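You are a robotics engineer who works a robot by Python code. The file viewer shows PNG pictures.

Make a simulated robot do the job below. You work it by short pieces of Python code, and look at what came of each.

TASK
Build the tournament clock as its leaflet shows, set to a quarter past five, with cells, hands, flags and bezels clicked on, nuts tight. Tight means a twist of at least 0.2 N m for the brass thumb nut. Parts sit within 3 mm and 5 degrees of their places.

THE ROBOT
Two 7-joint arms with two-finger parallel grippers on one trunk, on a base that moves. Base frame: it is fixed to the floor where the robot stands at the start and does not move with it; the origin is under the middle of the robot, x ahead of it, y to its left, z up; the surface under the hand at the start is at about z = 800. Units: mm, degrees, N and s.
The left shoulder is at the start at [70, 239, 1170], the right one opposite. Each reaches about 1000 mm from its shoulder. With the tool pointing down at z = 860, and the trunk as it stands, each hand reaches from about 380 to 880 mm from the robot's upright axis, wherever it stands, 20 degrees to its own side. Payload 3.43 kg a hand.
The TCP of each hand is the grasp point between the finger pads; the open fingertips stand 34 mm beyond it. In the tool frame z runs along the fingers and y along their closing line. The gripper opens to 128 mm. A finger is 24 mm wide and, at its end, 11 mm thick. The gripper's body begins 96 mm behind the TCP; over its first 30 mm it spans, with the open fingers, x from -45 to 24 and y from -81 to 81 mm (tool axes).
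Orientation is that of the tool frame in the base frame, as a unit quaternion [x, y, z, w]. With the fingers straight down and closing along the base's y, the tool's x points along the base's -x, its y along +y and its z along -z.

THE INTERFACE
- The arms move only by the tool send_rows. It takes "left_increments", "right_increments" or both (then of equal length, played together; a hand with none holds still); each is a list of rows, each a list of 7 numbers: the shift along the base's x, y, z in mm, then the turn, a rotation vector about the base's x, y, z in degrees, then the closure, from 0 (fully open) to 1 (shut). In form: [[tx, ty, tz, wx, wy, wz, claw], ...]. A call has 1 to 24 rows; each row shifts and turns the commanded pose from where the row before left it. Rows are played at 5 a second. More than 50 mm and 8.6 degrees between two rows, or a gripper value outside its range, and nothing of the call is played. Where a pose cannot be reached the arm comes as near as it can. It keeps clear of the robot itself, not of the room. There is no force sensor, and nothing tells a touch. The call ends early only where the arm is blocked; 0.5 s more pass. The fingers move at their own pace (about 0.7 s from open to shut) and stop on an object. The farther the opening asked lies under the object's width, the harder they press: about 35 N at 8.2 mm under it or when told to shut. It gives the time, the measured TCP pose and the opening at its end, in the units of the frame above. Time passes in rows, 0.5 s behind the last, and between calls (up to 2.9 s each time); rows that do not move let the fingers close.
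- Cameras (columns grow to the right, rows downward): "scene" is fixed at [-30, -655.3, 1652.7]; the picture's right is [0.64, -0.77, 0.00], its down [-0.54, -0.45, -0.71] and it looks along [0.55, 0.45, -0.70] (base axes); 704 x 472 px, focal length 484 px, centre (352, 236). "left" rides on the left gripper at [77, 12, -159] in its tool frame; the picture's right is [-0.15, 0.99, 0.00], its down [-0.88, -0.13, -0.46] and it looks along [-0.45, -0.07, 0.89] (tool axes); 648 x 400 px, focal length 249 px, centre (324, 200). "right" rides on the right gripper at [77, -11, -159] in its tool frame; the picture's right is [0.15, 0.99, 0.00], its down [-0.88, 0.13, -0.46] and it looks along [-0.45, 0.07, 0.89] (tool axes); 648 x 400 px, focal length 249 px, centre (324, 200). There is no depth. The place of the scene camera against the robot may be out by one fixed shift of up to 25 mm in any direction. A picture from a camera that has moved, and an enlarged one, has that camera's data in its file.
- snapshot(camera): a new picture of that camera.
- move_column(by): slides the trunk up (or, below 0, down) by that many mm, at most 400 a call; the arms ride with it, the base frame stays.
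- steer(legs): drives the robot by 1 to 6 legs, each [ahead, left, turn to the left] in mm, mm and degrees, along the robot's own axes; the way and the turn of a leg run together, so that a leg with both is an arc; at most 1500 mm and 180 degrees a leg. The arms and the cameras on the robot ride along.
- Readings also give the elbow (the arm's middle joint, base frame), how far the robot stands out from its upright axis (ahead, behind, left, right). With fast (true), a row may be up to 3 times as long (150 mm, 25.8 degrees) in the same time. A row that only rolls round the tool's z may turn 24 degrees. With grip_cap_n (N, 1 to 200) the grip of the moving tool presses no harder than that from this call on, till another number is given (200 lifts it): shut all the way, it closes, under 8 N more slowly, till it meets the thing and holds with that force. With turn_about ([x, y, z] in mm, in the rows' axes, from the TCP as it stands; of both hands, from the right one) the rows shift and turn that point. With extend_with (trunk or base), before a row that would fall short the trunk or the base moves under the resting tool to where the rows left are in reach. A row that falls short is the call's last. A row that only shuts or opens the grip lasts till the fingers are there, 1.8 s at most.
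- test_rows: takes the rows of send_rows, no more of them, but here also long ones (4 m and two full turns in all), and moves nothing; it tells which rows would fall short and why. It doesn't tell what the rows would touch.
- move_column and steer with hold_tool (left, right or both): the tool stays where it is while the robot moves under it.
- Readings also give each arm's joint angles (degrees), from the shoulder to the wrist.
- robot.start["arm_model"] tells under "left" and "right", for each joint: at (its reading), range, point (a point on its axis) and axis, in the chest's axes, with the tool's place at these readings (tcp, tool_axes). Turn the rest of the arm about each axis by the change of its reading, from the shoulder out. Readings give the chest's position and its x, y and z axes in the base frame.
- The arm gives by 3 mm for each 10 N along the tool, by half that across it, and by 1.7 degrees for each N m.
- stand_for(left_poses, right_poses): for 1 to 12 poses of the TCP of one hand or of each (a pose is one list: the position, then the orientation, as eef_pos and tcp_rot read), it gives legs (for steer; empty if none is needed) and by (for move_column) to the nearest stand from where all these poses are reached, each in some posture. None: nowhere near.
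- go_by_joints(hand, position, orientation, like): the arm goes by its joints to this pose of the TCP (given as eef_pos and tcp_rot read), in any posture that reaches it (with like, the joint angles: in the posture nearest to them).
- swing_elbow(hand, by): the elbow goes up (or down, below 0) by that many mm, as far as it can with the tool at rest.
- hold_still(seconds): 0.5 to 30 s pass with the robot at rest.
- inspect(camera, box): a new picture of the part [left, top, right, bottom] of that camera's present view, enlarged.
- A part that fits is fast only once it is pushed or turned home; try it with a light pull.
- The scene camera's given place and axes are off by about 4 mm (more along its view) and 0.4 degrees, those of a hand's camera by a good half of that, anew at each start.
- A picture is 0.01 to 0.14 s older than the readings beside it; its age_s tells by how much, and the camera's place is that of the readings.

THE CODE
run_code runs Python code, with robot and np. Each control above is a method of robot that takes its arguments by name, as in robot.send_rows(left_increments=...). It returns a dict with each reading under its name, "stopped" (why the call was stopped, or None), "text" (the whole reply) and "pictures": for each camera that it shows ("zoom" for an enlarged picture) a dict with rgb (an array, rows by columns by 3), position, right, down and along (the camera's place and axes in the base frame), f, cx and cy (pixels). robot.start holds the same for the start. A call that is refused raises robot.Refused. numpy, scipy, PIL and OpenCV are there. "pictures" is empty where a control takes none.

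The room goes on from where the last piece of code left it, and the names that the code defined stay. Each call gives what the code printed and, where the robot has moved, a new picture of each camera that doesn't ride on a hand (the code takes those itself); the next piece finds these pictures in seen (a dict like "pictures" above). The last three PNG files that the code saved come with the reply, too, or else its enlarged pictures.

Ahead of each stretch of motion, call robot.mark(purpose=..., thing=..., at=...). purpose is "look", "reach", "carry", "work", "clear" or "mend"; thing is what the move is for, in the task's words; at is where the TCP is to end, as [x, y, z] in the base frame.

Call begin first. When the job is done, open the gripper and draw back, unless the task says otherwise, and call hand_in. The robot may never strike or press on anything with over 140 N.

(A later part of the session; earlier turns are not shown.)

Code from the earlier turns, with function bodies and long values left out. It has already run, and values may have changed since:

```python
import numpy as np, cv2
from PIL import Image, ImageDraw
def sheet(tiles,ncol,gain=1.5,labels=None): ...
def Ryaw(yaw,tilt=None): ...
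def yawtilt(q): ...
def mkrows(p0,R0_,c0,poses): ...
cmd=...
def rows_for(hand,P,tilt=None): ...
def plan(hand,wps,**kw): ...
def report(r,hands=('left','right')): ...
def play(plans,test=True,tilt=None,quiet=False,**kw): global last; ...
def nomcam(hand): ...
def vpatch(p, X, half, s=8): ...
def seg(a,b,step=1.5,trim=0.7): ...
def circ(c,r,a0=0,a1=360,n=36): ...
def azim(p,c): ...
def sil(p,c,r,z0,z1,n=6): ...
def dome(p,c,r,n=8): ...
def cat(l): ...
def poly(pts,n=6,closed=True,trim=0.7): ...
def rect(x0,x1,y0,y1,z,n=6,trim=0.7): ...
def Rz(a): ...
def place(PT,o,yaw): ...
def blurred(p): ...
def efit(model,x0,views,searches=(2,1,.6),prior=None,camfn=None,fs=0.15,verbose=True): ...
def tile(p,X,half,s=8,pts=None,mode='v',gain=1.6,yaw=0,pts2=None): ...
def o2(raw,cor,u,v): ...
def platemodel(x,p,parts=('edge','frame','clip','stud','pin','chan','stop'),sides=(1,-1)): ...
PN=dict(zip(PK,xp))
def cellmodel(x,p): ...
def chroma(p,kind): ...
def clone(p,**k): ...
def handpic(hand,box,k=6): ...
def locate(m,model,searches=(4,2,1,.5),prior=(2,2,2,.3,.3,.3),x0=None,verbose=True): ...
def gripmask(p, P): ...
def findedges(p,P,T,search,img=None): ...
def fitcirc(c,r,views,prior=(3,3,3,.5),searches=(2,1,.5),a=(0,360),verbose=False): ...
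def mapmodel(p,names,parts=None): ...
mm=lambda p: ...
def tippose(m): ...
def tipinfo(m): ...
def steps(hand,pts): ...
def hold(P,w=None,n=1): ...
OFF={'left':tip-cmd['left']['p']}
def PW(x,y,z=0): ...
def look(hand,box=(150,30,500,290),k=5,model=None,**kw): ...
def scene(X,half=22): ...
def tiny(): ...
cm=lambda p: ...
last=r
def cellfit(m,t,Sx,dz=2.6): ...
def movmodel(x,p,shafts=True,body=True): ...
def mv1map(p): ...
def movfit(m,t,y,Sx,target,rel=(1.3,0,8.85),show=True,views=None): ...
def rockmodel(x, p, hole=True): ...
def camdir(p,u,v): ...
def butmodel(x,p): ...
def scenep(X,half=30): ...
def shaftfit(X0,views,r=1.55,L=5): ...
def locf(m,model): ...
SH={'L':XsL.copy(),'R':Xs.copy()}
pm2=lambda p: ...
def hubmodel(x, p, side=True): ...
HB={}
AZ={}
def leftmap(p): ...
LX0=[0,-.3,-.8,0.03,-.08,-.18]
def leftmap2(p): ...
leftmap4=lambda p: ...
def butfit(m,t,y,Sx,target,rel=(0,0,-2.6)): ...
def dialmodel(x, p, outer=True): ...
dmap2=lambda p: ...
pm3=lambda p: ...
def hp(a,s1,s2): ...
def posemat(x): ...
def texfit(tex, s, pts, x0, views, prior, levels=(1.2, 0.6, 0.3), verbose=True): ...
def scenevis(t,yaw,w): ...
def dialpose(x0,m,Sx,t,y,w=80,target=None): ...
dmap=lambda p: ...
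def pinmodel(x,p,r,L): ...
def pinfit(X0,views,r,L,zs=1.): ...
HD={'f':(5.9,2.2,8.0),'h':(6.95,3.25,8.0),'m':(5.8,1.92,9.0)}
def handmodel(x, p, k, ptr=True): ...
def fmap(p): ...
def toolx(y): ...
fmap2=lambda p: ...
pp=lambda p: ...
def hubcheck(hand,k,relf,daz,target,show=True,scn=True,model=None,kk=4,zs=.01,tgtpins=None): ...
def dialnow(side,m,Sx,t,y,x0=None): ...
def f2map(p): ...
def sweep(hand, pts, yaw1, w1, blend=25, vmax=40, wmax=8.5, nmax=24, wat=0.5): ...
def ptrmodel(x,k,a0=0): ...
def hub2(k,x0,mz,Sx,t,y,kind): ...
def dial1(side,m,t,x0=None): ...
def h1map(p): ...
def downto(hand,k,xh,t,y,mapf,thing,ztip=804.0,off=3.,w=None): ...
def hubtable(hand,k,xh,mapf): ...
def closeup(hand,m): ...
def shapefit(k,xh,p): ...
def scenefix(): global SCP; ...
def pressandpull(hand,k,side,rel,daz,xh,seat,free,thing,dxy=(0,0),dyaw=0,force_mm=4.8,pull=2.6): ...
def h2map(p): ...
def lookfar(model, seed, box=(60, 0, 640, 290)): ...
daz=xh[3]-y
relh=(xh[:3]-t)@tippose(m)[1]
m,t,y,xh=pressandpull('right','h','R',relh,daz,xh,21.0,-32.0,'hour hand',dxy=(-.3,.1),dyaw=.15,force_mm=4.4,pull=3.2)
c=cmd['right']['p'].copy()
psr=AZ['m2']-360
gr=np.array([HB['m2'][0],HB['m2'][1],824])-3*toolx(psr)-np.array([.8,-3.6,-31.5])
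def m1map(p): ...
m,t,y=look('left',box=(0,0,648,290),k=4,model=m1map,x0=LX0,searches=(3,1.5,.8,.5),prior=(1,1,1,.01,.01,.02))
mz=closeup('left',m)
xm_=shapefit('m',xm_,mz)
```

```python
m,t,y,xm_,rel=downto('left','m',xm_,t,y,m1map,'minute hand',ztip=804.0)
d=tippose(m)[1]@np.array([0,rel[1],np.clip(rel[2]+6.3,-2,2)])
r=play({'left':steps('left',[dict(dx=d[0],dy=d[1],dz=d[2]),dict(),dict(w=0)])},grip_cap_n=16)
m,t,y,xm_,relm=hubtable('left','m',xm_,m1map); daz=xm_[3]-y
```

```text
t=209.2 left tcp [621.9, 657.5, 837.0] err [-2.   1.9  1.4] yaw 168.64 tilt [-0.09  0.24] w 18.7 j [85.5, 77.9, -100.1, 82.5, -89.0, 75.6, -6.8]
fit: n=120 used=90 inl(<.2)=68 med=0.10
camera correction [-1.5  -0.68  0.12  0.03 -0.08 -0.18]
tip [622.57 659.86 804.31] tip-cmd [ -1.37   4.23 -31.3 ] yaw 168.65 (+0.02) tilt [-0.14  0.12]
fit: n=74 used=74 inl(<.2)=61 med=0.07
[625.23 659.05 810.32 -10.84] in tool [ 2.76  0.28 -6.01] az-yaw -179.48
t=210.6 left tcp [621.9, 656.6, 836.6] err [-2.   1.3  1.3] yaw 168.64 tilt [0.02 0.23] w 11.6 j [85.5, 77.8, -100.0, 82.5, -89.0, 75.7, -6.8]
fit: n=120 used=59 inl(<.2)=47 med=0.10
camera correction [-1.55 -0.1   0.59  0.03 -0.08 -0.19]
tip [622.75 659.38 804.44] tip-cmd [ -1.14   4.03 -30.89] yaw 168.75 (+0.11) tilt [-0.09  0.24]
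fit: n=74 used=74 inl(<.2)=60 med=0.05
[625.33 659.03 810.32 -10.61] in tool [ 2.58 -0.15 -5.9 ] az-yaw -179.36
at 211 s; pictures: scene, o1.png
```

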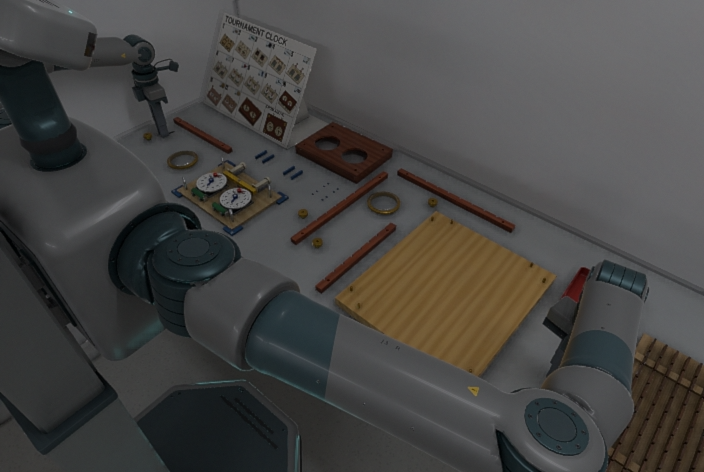

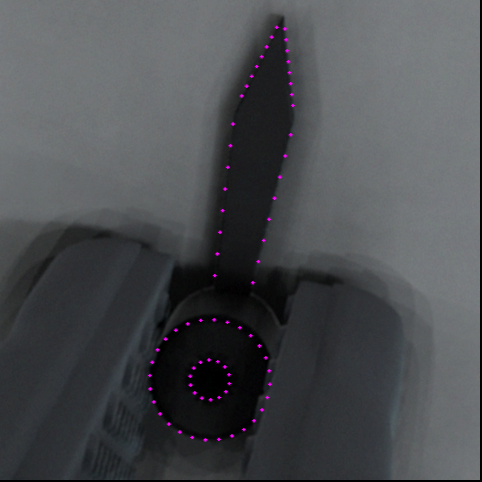

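```python
import inspect
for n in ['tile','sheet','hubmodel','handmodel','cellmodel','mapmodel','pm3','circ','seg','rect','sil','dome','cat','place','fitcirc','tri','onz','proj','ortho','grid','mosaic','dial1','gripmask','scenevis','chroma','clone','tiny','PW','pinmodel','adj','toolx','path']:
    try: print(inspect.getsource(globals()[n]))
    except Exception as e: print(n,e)
print(type(HD), {k:(v if np.size(v)<10 else '..') for k,v in HD.items()})
print([ (k,type(v).__name__) for k,v in HB.items()])
```

```text
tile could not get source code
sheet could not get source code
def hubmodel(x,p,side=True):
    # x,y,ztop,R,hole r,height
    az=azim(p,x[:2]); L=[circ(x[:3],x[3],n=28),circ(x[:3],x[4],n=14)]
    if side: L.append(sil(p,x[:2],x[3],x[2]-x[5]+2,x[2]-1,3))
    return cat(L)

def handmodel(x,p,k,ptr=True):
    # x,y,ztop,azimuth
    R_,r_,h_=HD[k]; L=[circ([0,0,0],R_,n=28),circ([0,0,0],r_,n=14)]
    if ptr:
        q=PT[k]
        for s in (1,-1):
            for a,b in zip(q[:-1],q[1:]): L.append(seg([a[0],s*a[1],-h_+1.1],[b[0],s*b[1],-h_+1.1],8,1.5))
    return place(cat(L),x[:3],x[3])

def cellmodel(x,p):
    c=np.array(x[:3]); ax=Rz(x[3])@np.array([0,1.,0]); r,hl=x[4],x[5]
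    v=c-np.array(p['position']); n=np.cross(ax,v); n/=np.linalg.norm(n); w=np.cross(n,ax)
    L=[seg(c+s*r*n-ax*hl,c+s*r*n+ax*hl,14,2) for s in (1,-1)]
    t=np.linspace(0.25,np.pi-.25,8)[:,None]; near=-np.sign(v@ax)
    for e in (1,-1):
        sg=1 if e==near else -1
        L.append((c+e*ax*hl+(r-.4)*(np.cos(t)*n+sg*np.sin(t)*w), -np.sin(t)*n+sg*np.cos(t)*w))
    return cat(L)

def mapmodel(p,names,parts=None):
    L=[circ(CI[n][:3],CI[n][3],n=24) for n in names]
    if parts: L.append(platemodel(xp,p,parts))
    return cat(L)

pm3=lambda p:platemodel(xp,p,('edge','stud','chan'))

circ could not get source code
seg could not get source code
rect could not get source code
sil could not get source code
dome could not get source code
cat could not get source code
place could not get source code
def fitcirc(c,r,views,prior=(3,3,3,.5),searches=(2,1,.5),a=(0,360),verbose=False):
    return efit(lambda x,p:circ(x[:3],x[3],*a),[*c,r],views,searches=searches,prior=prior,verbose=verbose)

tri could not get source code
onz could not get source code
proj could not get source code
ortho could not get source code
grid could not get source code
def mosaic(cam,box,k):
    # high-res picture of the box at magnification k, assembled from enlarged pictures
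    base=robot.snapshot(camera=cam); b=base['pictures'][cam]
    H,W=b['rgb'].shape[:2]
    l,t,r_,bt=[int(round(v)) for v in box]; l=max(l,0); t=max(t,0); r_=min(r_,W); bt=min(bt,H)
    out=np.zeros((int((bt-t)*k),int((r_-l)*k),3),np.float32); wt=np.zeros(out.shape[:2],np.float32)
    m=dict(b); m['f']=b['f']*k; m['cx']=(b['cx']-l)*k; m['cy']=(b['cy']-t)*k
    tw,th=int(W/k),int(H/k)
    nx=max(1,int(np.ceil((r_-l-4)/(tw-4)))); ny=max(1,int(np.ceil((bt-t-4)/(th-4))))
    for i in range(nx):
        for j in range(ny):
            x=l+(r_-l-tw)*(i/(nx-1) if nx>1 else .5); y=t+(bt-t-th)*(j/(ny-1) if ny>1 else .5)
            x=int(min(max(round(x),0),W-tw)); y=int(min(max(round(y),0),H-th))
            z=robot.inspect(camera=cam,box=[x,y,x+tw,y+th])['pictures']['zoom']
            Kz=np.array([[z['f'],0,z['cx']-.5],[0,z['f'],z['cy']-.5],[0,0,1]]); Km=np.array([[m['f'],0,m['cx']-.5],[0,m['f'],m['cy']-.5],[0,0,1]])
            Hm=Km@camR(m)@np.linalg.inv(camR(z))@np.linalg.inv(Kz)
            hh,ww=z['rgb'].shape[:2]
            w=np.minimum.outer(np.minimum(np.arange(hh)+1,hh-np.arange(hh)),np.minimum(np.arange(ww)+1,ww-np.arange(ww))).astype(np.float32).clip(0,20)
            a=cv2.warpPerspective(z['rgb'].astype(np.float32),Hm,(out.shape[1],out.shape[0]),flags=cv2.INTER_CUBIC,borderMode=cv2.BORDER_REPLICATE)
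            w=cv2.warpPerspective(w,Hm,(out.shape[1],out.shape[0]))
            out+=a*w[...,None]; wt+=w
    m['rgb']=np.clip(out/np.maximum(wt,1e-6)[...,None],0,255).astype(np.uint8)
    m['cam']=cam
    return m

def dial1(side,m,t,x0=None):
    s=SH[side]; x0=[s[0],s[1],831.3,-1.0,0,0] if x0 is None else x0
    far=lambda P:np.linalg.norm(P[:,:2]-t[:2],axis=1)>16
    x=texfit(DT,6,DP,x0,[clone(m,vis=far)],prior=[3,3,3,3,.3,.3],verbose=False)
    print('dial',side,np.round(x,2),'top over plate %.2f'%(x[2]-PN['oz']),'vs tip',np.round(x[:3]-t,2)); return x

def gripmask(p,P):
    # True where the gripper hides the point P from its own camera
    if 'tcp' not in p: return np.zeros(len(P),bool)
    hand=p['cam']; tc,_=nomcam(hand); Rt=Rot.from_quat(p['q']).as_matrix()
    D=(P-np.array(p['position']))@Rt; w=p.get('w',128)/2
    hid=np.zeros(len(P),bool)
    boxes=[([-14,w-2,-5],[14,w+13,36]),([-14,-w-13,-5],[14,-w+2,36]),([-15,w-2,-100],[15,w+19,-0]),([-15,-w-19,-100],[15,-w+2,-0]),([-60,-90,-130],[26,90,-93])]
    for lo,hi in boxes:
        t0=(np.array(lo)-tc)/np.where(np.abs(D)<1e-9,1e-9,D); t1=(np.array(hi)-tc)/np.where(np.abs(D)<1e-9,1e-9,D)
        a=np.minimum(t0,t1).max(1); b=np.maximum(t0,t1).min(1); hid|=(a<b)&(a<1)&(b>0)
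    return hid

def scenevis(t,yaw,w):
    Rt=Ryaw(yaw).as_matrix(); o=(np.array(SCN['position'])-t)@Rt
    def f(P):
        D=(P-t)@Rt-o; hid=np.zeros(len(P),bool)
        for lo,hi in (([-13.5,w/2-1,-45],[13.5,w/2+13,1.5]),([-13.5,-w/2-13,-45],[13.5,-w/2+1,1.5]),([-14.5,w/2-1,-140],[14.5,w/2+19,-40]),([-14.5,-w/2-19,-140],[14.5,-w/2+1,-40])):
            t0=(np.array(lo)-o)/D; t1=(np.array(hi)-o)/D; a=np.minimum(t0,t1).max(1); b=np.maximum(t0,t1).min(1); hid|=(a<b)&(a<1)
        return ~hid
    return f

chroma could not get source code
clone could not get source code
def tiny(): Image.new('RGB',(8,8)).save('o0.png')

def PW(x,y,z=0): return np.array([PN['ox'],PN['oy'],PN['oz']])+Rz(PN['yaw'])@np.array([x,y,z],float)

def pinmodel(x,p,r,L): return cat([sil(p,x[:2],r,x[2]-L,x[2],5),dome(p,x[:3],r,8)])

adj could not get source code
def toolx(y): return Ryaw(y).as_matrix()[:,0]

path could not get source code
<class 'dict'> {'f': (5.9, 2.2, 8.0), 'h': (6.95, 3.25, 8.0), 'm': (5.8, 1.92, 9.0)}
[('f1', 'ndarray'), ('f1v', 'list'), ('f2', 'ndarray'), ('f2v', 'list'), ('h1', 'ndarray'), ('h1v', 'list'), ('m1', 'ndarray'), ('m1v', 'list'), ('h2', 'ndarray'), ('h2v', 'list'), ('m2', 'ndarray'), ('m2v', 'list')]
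at 211 s; pictures: none, as the robot has not moved
```

```python
Sx=scenefix(); SH['L']=pinfit(SH['L'],[Sx],1.55,4.5,.01); print(SH['L'])
SH['R']=pinfit(SH['R'],[Sx],1.55,4.5,.01); print(SH['R'])
yw=-91.15-daz
tip=np.r_[SH['L'][:2]-(Ryaw(yw).as_matrix()@relm)[:2],859.5]
c=tip-[-1.5,3.0,-32]
print(yw,c)
robot.mark(purpose='carry',thing='minute hand',at=c.tolist())
p0=cmd['left']['p']
P=sweep('left',[[p0[0],p0[1],880],[p0[0]-8,p0[1]-40,908],[c[0]+3,c[1]+30,908],[c[0],c[1],904],c],yw,0)
print(len(P))
r=play({'left':P})
m,t,y,xh=hubcheck('left','m',relm,daz,SH['L'])
```

```text
SCP [ 0.0022 -0.0339 -0.003 ]
[550.16426002 320.81088066 845.87847731]
[546.11126667 215.7813233  845.87470729]
88.21077066342986 [551.59508861 320.39122115 891.5       ]
13
t=213.8 left tcp [548.9, 320.5, 894.3] err [-2.7  0.1  2.8] yaw 88.06 tilt [-0.08  0.08] w 11.6 j [89.3, 65.1, -97.5, 131.0, -95.7, 83.9, -25.8]
fit: n=256 used=136 inl(<.2)=121 med=0.06
camera correction [-1.   -0.47  0.55  0.02 -0.14 -0.21]
tip [549.13 320.65 861.8 ] tip-cmd [ -2.46   0.26 -29.7 ] yaw 88.10 (-0.11) tilt [-0.17  0.04]
hub [549.19 318.08 867.7  -91.24] in tool [ 2.58 -0.14 -5.9 ] az-yaw -179.34 vs pin [-0.98 -2.73 21.83] bottom over plate 47.86
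at 214 s; pictures: scene, o1.png
```

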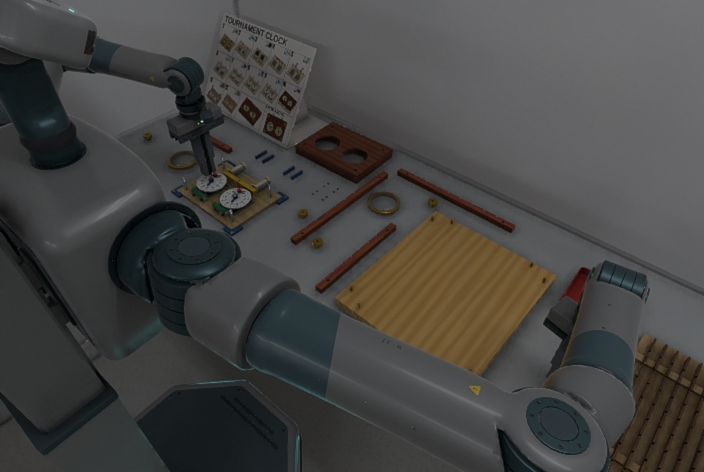

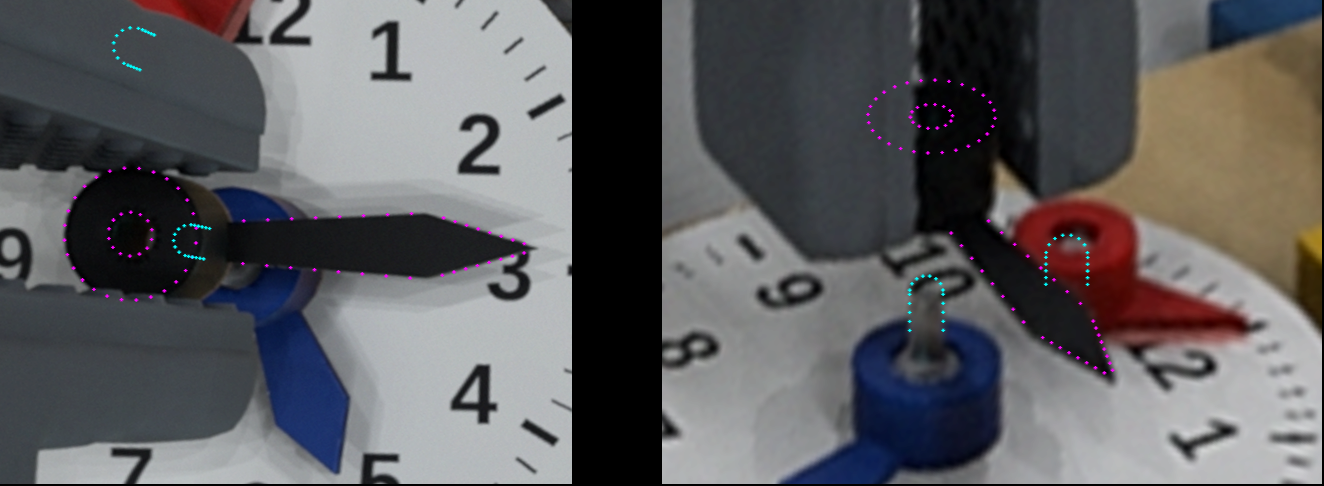

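```python
Sx=scenep(SH['L'],22); mz=closeup('left',m)
for zs in (.01,3):
    xb=efit(lambda x,p:hubmodel([x[0],x[1],x[2],6.95,3.25,8],p),[548.5,319.4,PN['oz']+29.0],[Sx],searches=(1.5,.8,.4),prior=[3,3,zs]); print(np.round(xb,2),xb[2]-PN['oz'])
xr=efit(lambda x,p:hubmodel([x[0],x[1],x[2],6.95,3.25,8],p),[545.5,215.3,PN['oz']+29.0],[scenep(SH['R'],22)],searches=(1.5,.8,.4),prior=[3,3,3]); print(np.round(xr,2),xr[2]-PN['oz'])
d0=dial1('L',m,t)
pp=lambda p,X:pinmodel(X,p,1.55,4.5)[0]
sheet([tile(Sx,xb,(16,16),20,hubmodel([*xb,6.95,3.25,8],Sx)[0],pts2=pp(Sx,np.r_[xb[:2],SH['L'][2]])),tile(mz,xb,(16,16),20,hubmodel([*xb,6.95,3.25,8],mz)[0],mode='o')],2,1).save('o1.png')
```

```text
fit: n=48 used=46 inl(<.2)=30 med=0.11
[549.1  318.89 839.84] 29.00000034374864
fit: n=48 used=46 inl(<.2)=30 med=0.11
[549.1  318.9  839.84] 28.996461121927382
fit: n=48 used=47 inl(<.2)=36 med=0.09
[545.47 214.82 840.46] 29.61135599791669
dial L [ 5.4876e+02  3.1876e+02  8.3151e+02 -1.2000e+00  1.9000e-01 -2.3000e-01] top over plate 20.66 vs tip [ -0.37  -1.89 -30.29]
at 214 s; pictures: o1.png
```

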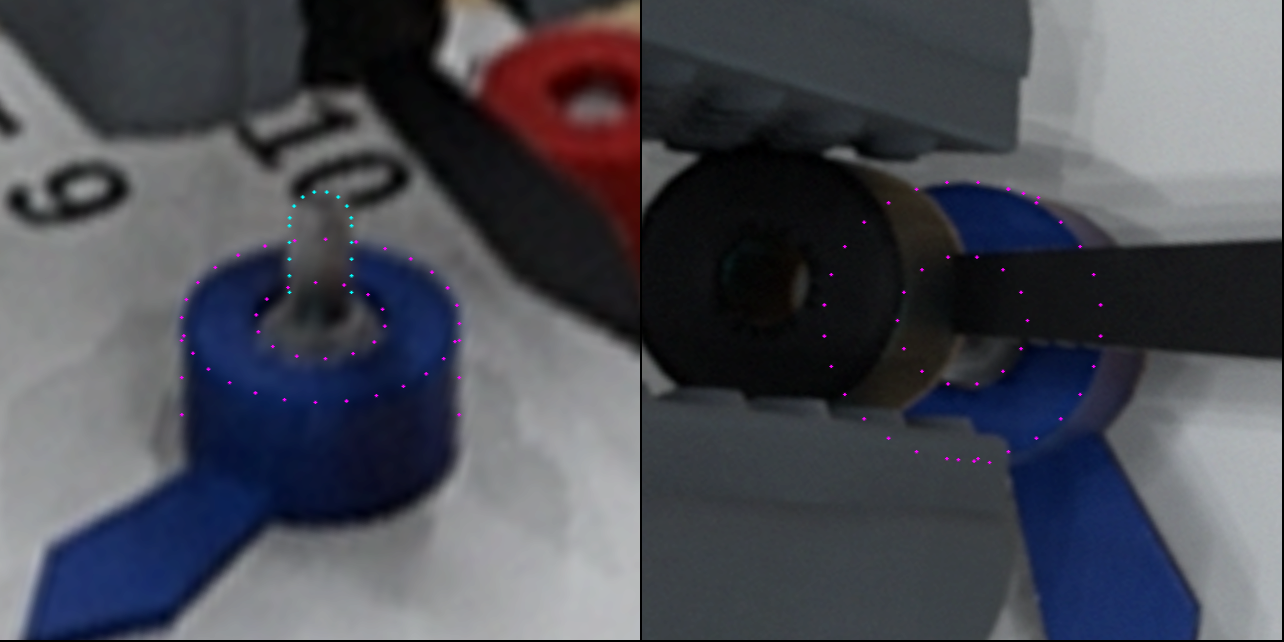

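```python
SH['L'][:2]=[548.85,318.75]; SH['R'][:2]=[545.65,215.1]
d=SH['L'][:2]-xh[:2]
robot.mark(purpose='carry',thing='minute hand',at=(cmd['left']['p']+[d[0],d[1],-18.5]).tolist())
play({'left':steps('left',[dict(dx=d[0],dy=d[1],dz=-4,dyaw=0.1),dict(dz=-3),dict(dz=-1.3)])})
m,t,y,xh=hubcheck('left','m',relm,daz,SH['L']); d0=dial1('L',m,t)
```

```text
t=214.7 left tcp [547.8, 322.4, 885.1] err [-3.5  1.3  1.9] yaw 88.06 tilt [-0.08  0.08] w 11.6 j [88.3, 65.5, -97.8, 130.9, -96.9, 83.2, -26.1]
fit: n=256 used=131 inl(<.2)=110 med=0.06
camera correction [-0.25 -0.57 -1.53 -0.04 -0.05 -0.32]
tip [548.18 323.53 853.19] tip-cmd [ -3.08   2.47 -30.01] yaw 88.14 (-0.17) tilt [-0.18  0.04]
hub [548.23 320.98 859.1  -91.24] in tool [ 2.57 -0.13 -5.9 ] az-yaw -179.38 vs pin [-0.62  2.23 13.22] bottom over plate 39.25
dial L [ 5.4877e+02  3.1880e+02  8.3151e+02 -1.1600e+00  8.0000e-02 -8.0000e-02] top over plate 20.66 vs tip [  0.59  -4.73 -21.68]
at 215 s; pictures: scene, o1.png
```

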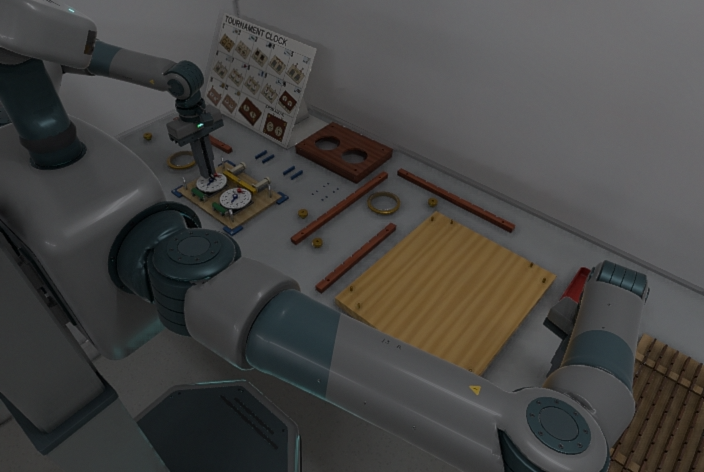

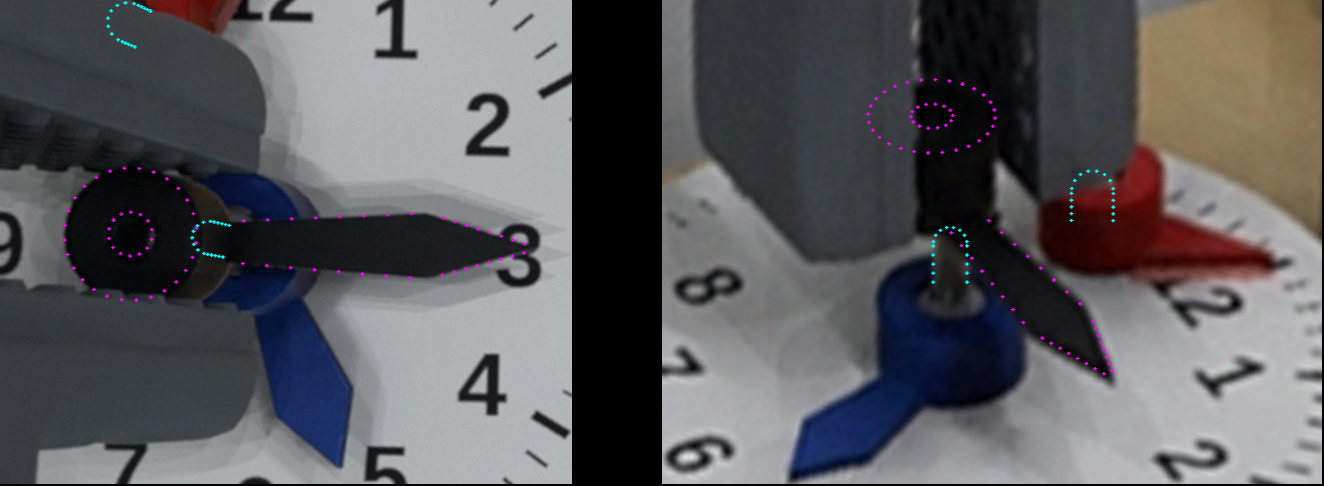

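```python
d=SH['L'][:2]-xh[:2]
play({'left':steps('left',[dict(dx=d[0],dy=d[1],dz=-.9),dict()])})
m,t,y,xh=hubcheck('left','m',relm,daz,SH['L']); d0=dial1('L',m,t)
```

```text
t=215.3 left tcp [548.9, 322.0, 882.3] err [-3.   3.2 -0. ] yaw 88.06 tilt [-0.08  0.08] w 11.6 j [88.0, 65.2, -97.9, 130.8, -97.1, 83.1, -25.9]
fit: n=256 used=129 inl(<.2)=108 med=0.06
camera correction [ 0.22 -0.43 -0.76  0.05 -0.06 -0.19]
tip [548.82 321.7  851.36] tip-cmd [ -3.05   2.87 -30.94] yaw 88.14 (-0.17) tilt [-0.18  0.09]
hub [548.94 319.12 857.27 -91.3 ] in tool [ 2.59 -0.19 -5.9 ] az-yaw -179.45 vs pin [ 0.09  0.37 11.39] bottom over plate 37.42
dial L [ 5.4878e+02  3.1874e+02  8.3149e+02 -1.1400e+00  1.0000e-02 -1.0000e-01] top over plate 20.65 vs tip [ -0.05  -2.96 -19.87]
at 215 s; pictures: scene, o1.png
```

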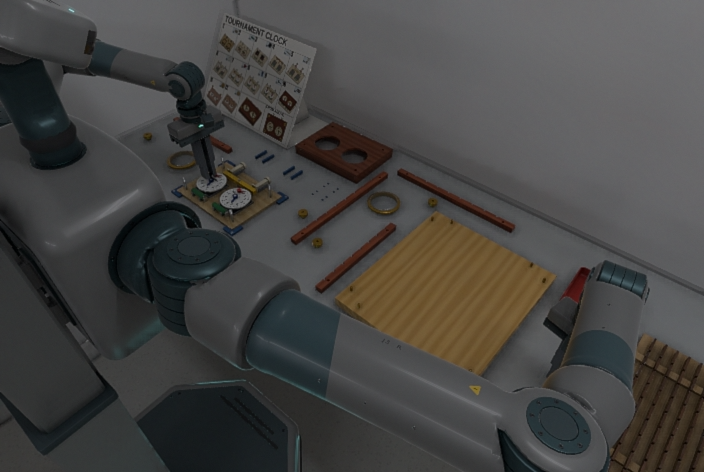

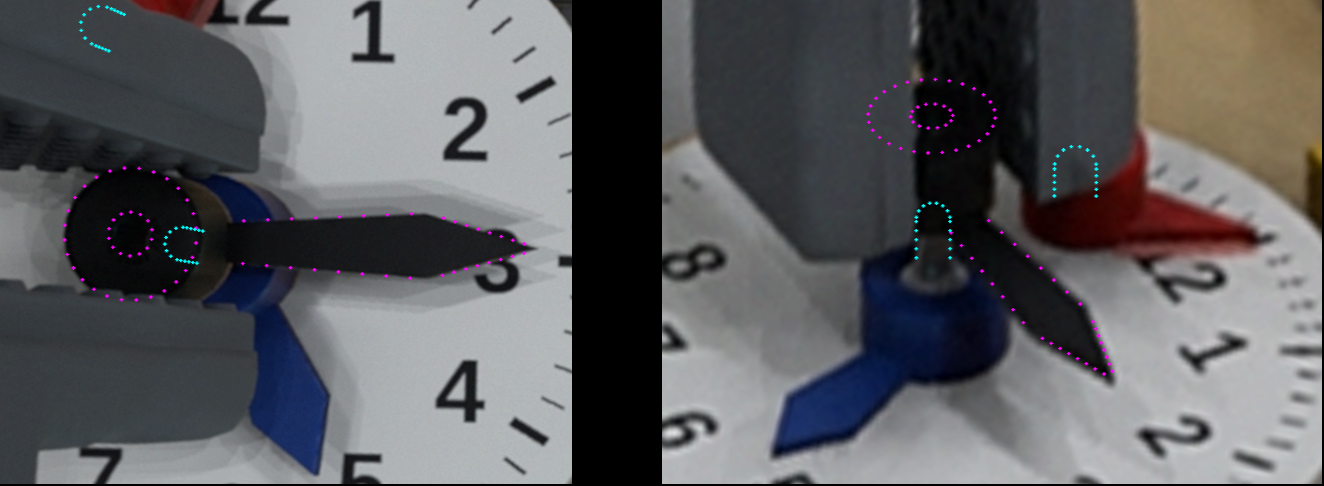

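```python
robot.mark(purpose='work',thing='minute hand',at=(cmd['left']['p']+[0,-.4,-8.5]).tolist())
play({'left':steps('left',[dict(dx=-.1,dy=-.4,dz=-1.8,dyaw=.15),dict(dz=-2.2)])})
m,t,y,xh=hubcheck('left','m',relm,daz,SH['L'],show=False)
if xh[2]-9-PN['oz']<34.5:
    m,t,y,xh=pressandpull('left','m','L',relm,daz,xh,29.3,OFF['left'][2],'minute hand',pull=2.2)
```

```text
t=216.1 left tcp [548.6, 321.7, 879.0] err [-3.2  3.3  0.7] yaw 88.06 tilt [-0.08  0.08] w 11.6 j [87.5, 65.0, -98.0, 130.7, -97.6, 82.7, -25.8]
fit: n=256 used=133 inl(<.2)=112 med=0.05
camera correction [-0.21 -0.14 -1.42 -0.07 -0.1  -0.26]
tip [548.96 321.31 847.15] tip-cmd [ -2.81   2.88 -31.15] yaw 88.13 (-0.33) tilt [-0.2   0.09]
hub [549.02 318.71 853.06 -91.14] in tool [ 2.61 -0.13 -5.9 ] az-yaw -179.27 vs pin [ 0.17 -0.04  7.18] bottom over plate 33.21
t=217.4 left tcp [549.3, 320.9, 875.7] err [-2.5  2.5  6.1] yaw 88.06 tilt [0.   0.16] w 11.3 j [86.9, 64.7, -98.2, 130.2, -98.2, 82.5, -25.8]
fit: n=256 used=128 inl(<.2)=108 med=0.05
camera correction [-0.53 -0.88 -0.97 -0.06 -0.19 -0.15]
tip [549.27 320.88 842.68] tip-cmd [ -2.51   2.45 -26.91] yaw 88.15 (-0.31) tilt [-0.06  0.18]
hub [549.46 318.93 848.58 -91.39] in tool [ 1.95 -0.24 -5.9 ] az-yaw -179.54 vs pin [0.61 0.18 2.7 ] bottom over plate 28.73
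press mm 4.24
dial L [ 5.4890e+02  3.1841e+02  8.3144e+02 -1.1800e+00  5.0000e-02 -4.0000e-02] top over plate 20.60 vs tip [ -0.36  -2.47 -11.24]
t=218.1 left tcp [551.2, 321.2, 875.9] err [-0.6  2.8 -0.1] yaw 87.89 tilt [-0.08  0.24] w 11.3 j [87.1, 64.8, -97.9, 130.1, -97.7, 82.7, -26.1]
fit: n=256 used=133 inl(<.2)=115 med=0.04
camera correction [-0.37 -0.8  -0.18 -0.1  -0.07 -0.1 ]
tip [549.83 321.14 844.49] tip-cmd [ -1.94   2.71 -31.53] yaw 88.23 (-0.23) tilt [-0.21  0.28]
hub [549.95 319.31 850.4  -91.16] in tool [ 1.85 -0.14 -5.9 ] az-yaw -179.39 vs pin [1.1  0.56 4.52] bottom over plate 30.55
hand rose 1.81
dial L [ 5.4926e+02  3.1871e+02  8.3334e+02 -1.1700e+00  5.0000e-02  1.2200e+00] top over plate 22.50 vs tip [ -0.58  -2.42 -11.15]
dial rose 1.9 pointer on dial (deg from 12) 90.0
at 218 s; pictures: scene, o0.png, o1.png
```

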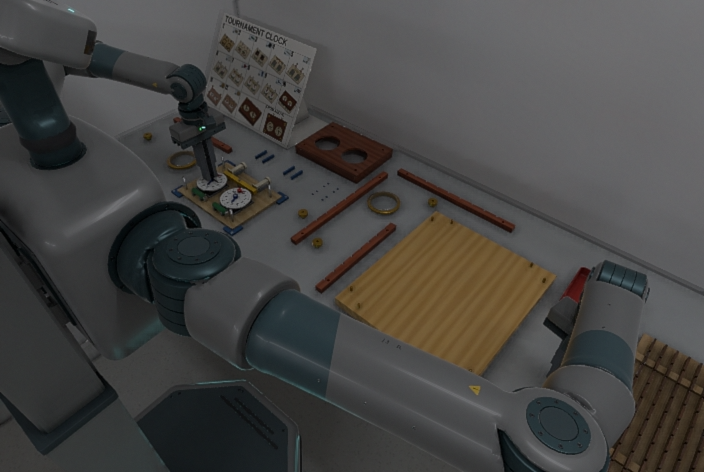

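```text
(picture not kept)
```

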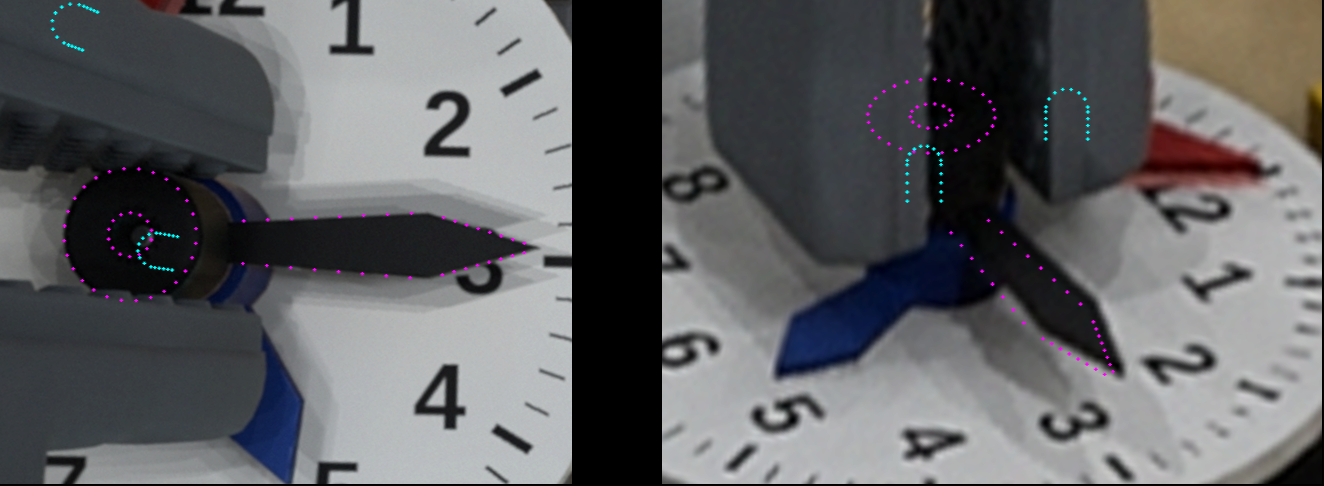

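```python
robot.mark(purpose='clear',thing='minute hand',at=(cmd['left']['p']+[0,0,18]).tolist())
play({'left':steps('left',[dict(dz=-3.4,dx=-.3),dict(),dict(w=17),dict(dz=7)])},quiet=True)
CL=PW(-46.73,45.18,11.5); CR=PW(-46.73,-45.18,11.5); print(CL,CR)
c=np.r_[CL[:2]+[-3,0],839.]-[-1.5,3,-32]
robot.mark(purpose='reach',thing='cell',at=c.tolist())
p0=cmd['left']['p']
P=sweep('left',[[p0[0],p0[1],896],[c[0]+8,c[1],898],[c[0],c[1],890],c],-1.1,58,blend=10,vmax=8.5)
print(len(P)); print(np.round(P,1))
```

```text
[499.70019578 313.06674433 822.3438214 ] [497.91630559 222.72435485 822.3438214 ]
14
[[551.5 318.4 883.2  84.9  17. ]
 [551.1 318.4 891.   77.   17.3]
 [547.  317.6 895.4  69.1  21. ]
 [539.7 316.3 896.5  61.2  27.7]
 [531.8 314.8 896.9  53.3  34.8]
 [523.9 313.3 897.2  45.5  42. ]
 [516.  311.9 897.6  37.6  49.1]
 [508.2 310.6 897.1  29.7  55.5]
 [501.6 310.1 893.3  21.8  58. ]
 [498.6 310.1 886.3  13.9  58. ]
 [498.2 310.1 878.2   6.   58. ]
 [498.2 310.1 873.    0.9  58. ]
 [498.2 310.1 871.   -1.1  58. ]
 [498.2 310.1 871.   -1.1  58. ]]
at 220 s; pictures: scene
```

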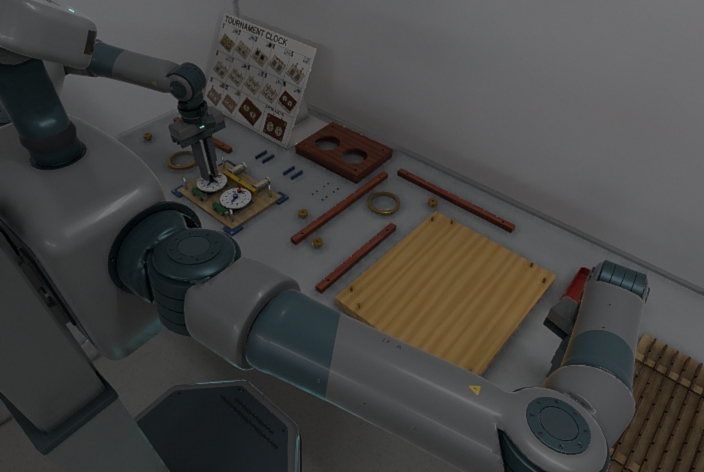

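```python
play({'left':P})
m,t,y=look('left',box=(100,0,560,290),k=4,x0=LX0,model=pm3)
def cellfit(m,C):
    x=efit(lambda x,p:cellmodel(x,p),[*C,-1.1,7.0,24.7],[m],searches=(1.2,.6,.4),prior=[2,2,.01,3,.3,1]); print('cell',np.round(x,2),'vs tip',np.round(x[:3]-tippose(m)[0],2)); return x
xc=cellfit(m,CL)
Sx=scenep(CL,30)
sheet([tile(m,CL,(45,35),10,cellmodel(xc,m)[0],mode='o'),tile(Sx,CL+[0,0,5],(45,35),10,cellmodel(xc,Sx)[0])],2,1).save('o1.png')
```

```text
t=222.8 left tcp [496.6, 312.2, 871.4] err [-1.6  2.1  0.4] yaw -1.37 tilt [0.12 0.23] w 57.7 j [87.6, 67.1, -100.9, 139.4, -100.6, 82.3, -108.4]
fit: n=256 used=84 inl(<.2)=84 med=0.04
camera correction [-0.53 -0.91 -0.9  -0.09 -0.01 -0.13]
tip [495.87 313.16 839.49] tip-cmd [ -2.33   3.09 -31.51] yaw -1.27 (-0.17) tilt [0.02 0.4 ]
fit: n=44 used=44 inl(<.2)=41 med=0.04
cell [500.08 313.7  822.34  -1.46   7.28  25.32] vs tip [  4.21   0.54 -17.15]
at 223 s; pictures: scene, o1.png
```

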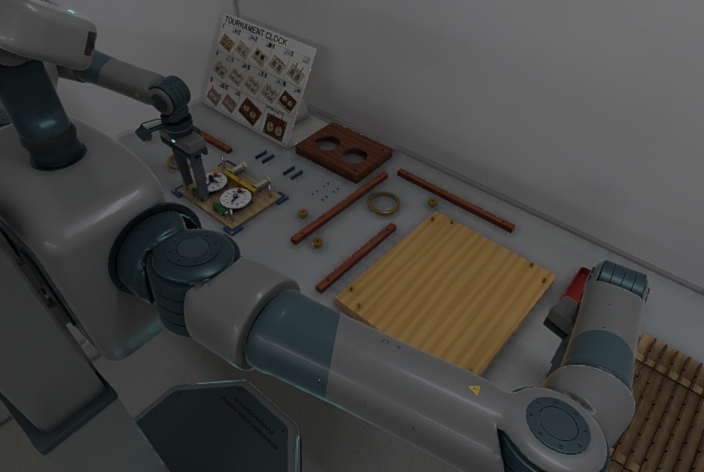

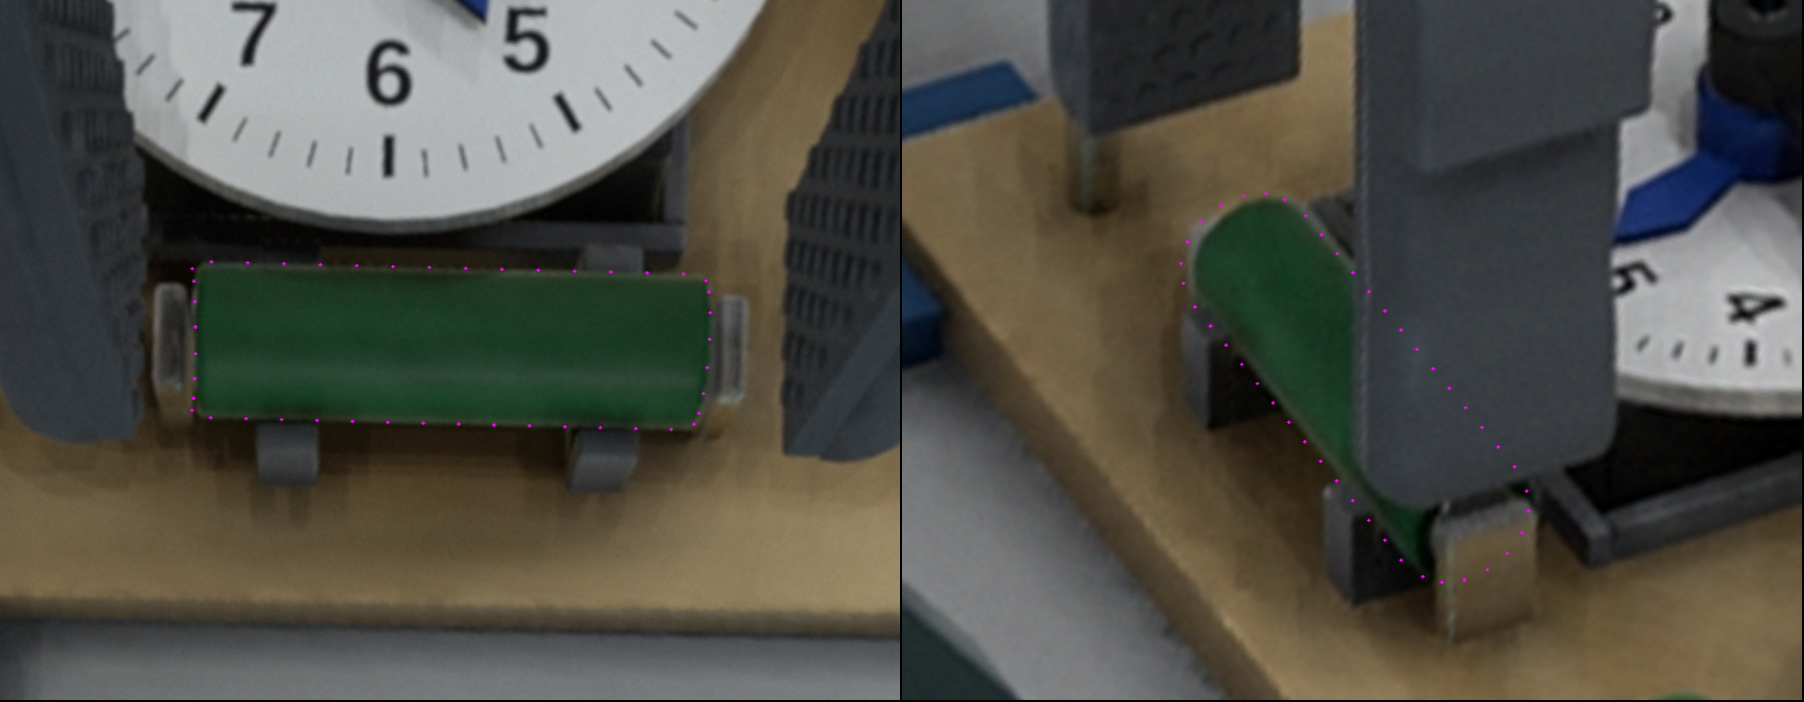

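```python
d=np.r_[xc[:2]+[-3,0],826.6]-t
robot.mark(purpose='reach',thing='cell',at=(cmd['left']['p']+d).tolist())
play({'left':steps('left',[dict(dx=d[0],dy=d[1],dz=d[2]*.45,w=56),dict(dz=d[2]*.4),dict(dz=d[2]*.15)])})
m,t,y=look('left',box=(100,0,560,290),k=4,x0=LX0,model=pm3); xc=cellfit(m,CL)
Sx=scenep(CL,30)
sheet([tile(m,CL,(45,35),10,cellmodel(xc,m)[0],mode='o'),tile(Sx,CL+[0,0,5],(45,35),10,cellmodel(xc,Sx)[0])],2,1).save('o1.png')
```

```text
t=223.9 left tcp [497.6, 312.7, 859.7] err [-1.8  2.1  1.6] yaw -1.38 tilt [0.   0.23] w 55.5 j [86.0, 67.0, -101.5, 138.9, -102.5, 81.3, -108.4]
fit: n=256 used=81 inl(<.2)=78 med=0.05
camera correction [-0.48 -0.86 -0.22 -0.06 -0.07 -0.16]
tip [496.22 313.55 827.42] tip-cmd [ -3.2    2.95 -30.69] yaw -1.26 (-0.16) tilt [0.01 0.32]
fit: n=44 used=44 inl(<.2)=40 med=0.02
cell [500.09 313.26 822.34  -1.46   7.32  25.  ] vs tip [ 3.87 -0.29 -5.08]
at 224 s; pictures: scene, o1.png
```

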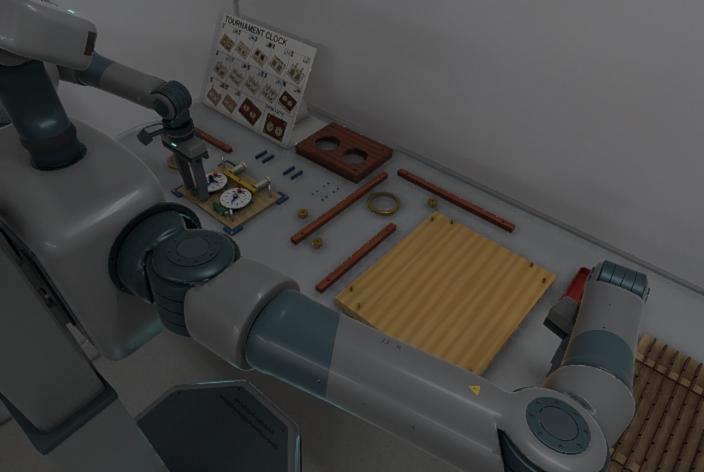

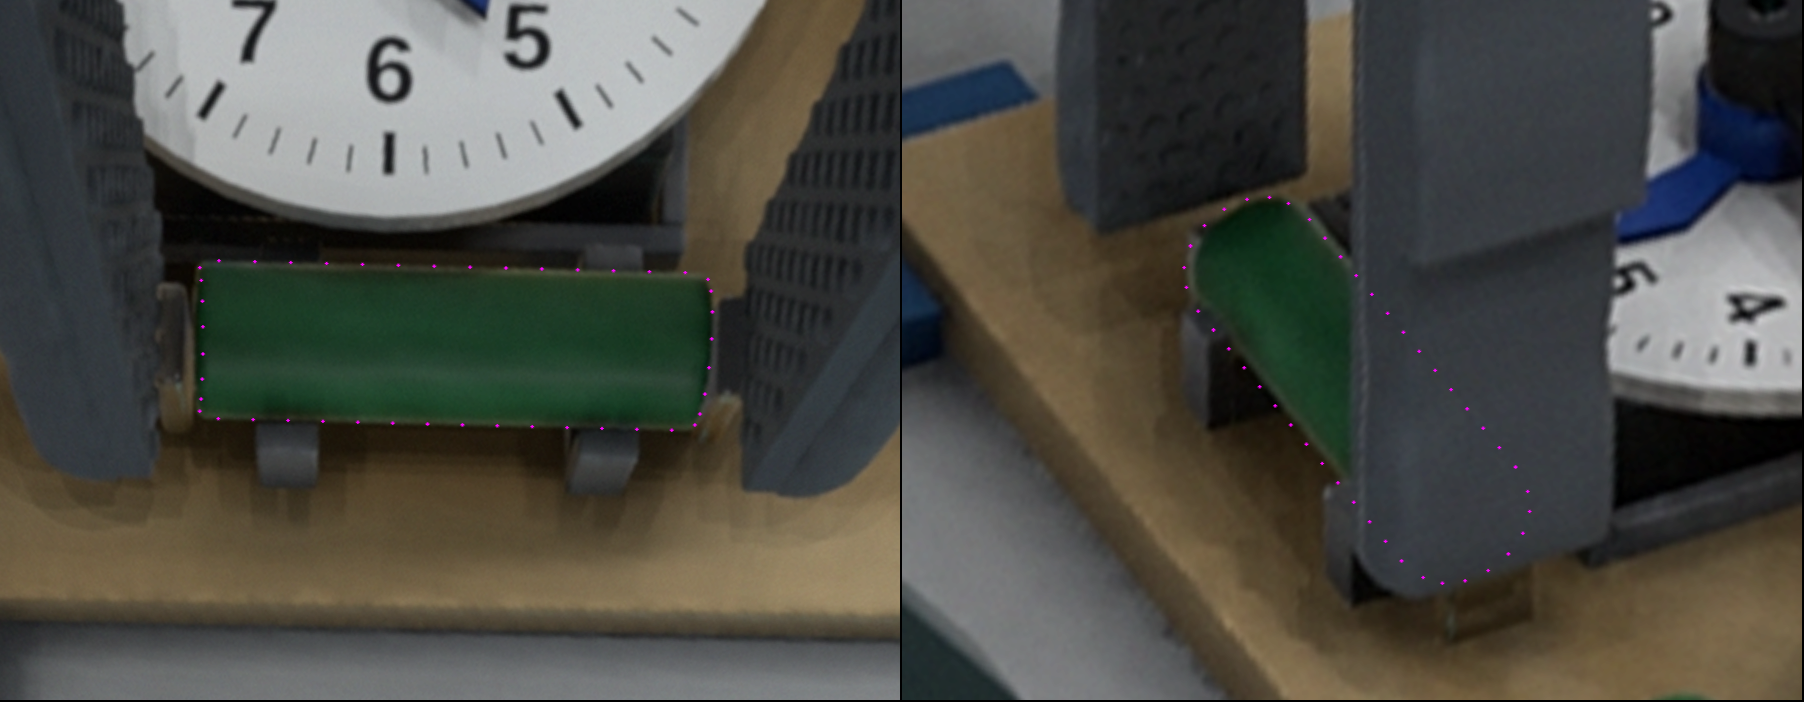

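```python
play({'left':steps('left',[dict(dz=-1.5,dy=-.3),dict(w=0),dict()])},grip_cap_n=16)
m,t0,y=look('left',box=(100,0,560,290),k=4,x0=LX0,model=pm3)
S_a=scene(PW(-40,45,5),45); ma=m
def sidebyside(a,b,X,half,s,name='o1.png'):
    A=tile(a,X,half,s); B=tile(b,X,half,s); sheet([A,B],2,1).save(name)
if 46<last['left_gripper_width']<52:
    robot.mark(purpose='work',thing='cell',at=(cmd['left']['p']+[0,0,4]).tolist())
    play({'left':steps('left',[dict(dz=2),dict(dz=2),dict()])})
    S_b=scene(PW(-40,45,5),45); mb=handpic('left',(100,0,560,290),4)
    g=lambda p:cv2.cvtColor(p['rgb'],cv2.COLOR_RGB2GRAY)
    Image.fromarray(np.clip(np.dstack([g(S_a),g(S_b),g(S_b)])*2.0,0,255).astype(np.uint8)).resize((1512,1080)).save('o1.png')
```

```text
t=225.3 left tcp [497.1, 310.9, 858.9] err [-2.3  0.6  2.3] yaw -1.49 tilt [-0.11  0.12] w 49.0 j [86.5, 66.9, -102.3, 138.9, -102.7, 80.8, -108.4]
fit: n=256 used=95 inl(<.2)=88 med=0.05
camera correction [-0.82 -1.36 -2.03 -0.07  0.04 -0.19]
tip [495.89 313.33 826.14] tip-cmd [ -3.52   3.03 -30.47] yaw -1.28 (-0.18) tilt [-0.04  0.23]
t=226.0 left tcp [497.8, 311.5, 860.3] err [-1.6  1.2 -0.3] yaw -1.49 tilt [-0.22  0.35] w 49.0 j [86.7, 67.0, -102.1, 138.7, -102.1, 81.0, -108.7]
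at 226 s; pictures: scene, o1.png
```

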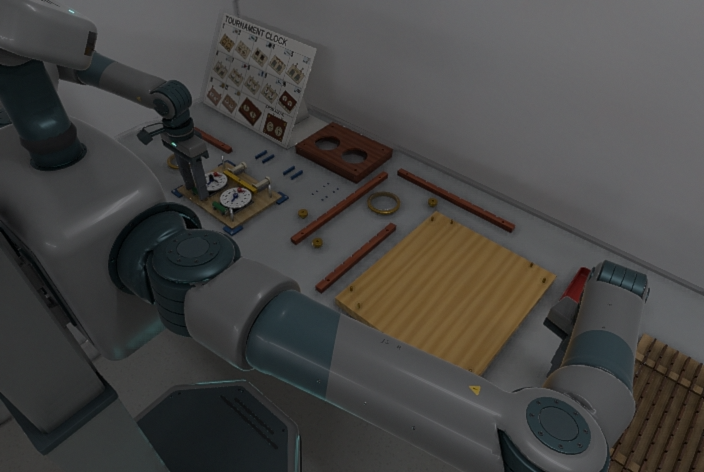

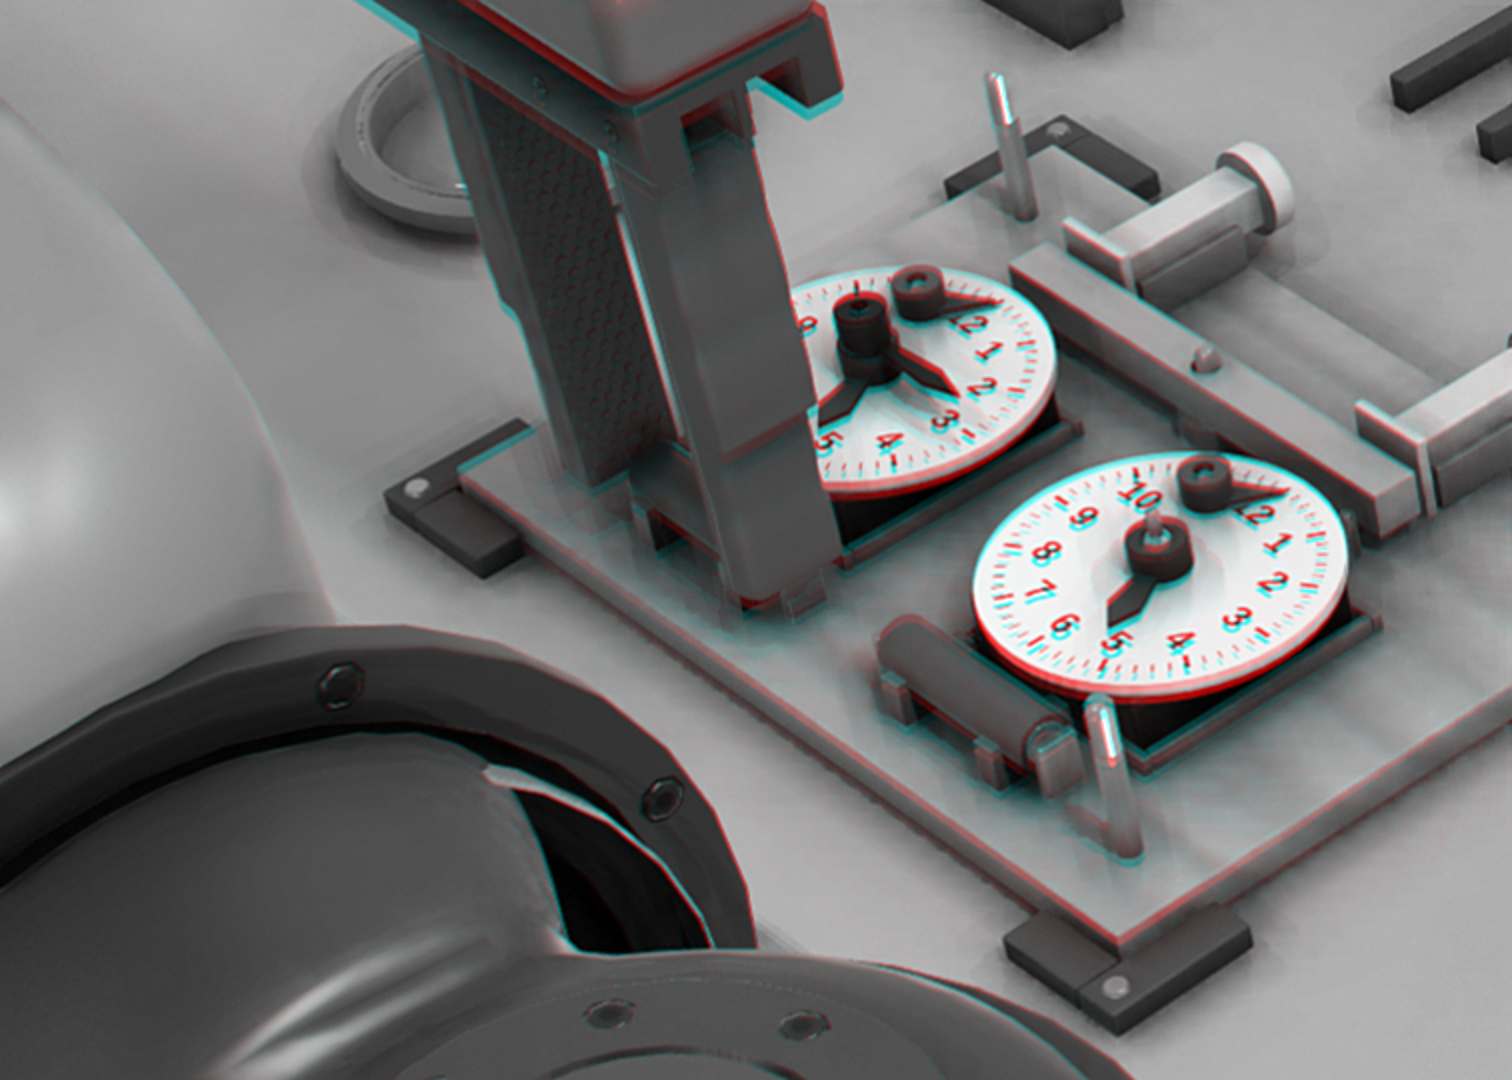

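```python
robot.mark(purpose='clear',thing='cell',at=(cmd['left']['p']+[0,0,8]).tolist())
play({'left':steps('left',[dict(dz=-2.2),dict(dz=-2.),dict(),dict(w=56),dict(dz=6)])},quiet=True)
c=np.r_[CR[:2]+[-3.5,0],836.5]-[-3,2.5,-31]
robot.mark(purpose='reach',thing='cell',at=c.tolist())
p0=cmd['left']['p']
P=sweep('left',[[p0[0],p0[1],874],[c[0],c[1],874],c],-1.1,57,blend=6,vmax=30)
print(np.round(P,1))
play({'left':P})
m,t,y=look('left',box=(100,0,560,290),k=4,x0=LX0,model=pm3); xc=cellfit(m,CR)
Sx=scenep(CR,30)
sheet([tile(m,CR,(45,35),10,cellmodel(xc,m)[0],mode='o'),tile(Sx,CR+[0,0,5],(45,35),10,cellmodel(xc,Sx)[0])],2,1).save('o1.png')
```

```text
[[499.4 308.7 872.8  -1.1  56. ]
 [498.9 284.9 874.   -1.1  56.3]
 [498.3 260.9 874.   -1.1  56.5]
 [497.8 236.9 874.   -1.1  56.8]
 [497.4 221.4 873.1  -1.1  57. ]
 [497.4 220.2 867.5  -1.1  57. ]
 [497.4 220.2 867.5  -1.1  57. ]]
t=229.2 left tcp [496.2, 224.3, 869.4] err [-1.2  4.1  1.9] yaw -1.37 tilt [0.23 0.11] w 56.9 j [88.2, 51.9, -101.2, 141.1, -100.7, 83.1, -91.4]
fit: n=256 used=70 inl(<.2)=47 med=0.13
camera correction [14.6  -3.25 -5.43  1.17  3.09  0.95]
tip [496.18 229.   840.41] tip-cmd [ -1.24   8.77 -27.09] yaw -1.60 (-0.50) tilt [-3.24 -0.44]
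fit: n=44 used=13 inl(<.2)=12 med=0.04
cell [ 4.9836e+02  2.2175e+02  8.2234e+02 -7.3000e-01  7.7800e+00  2.4490e+01] vs tip [  2.18  -7.25 -18.06]
at 229 s; pictures: scene, o1.png
```

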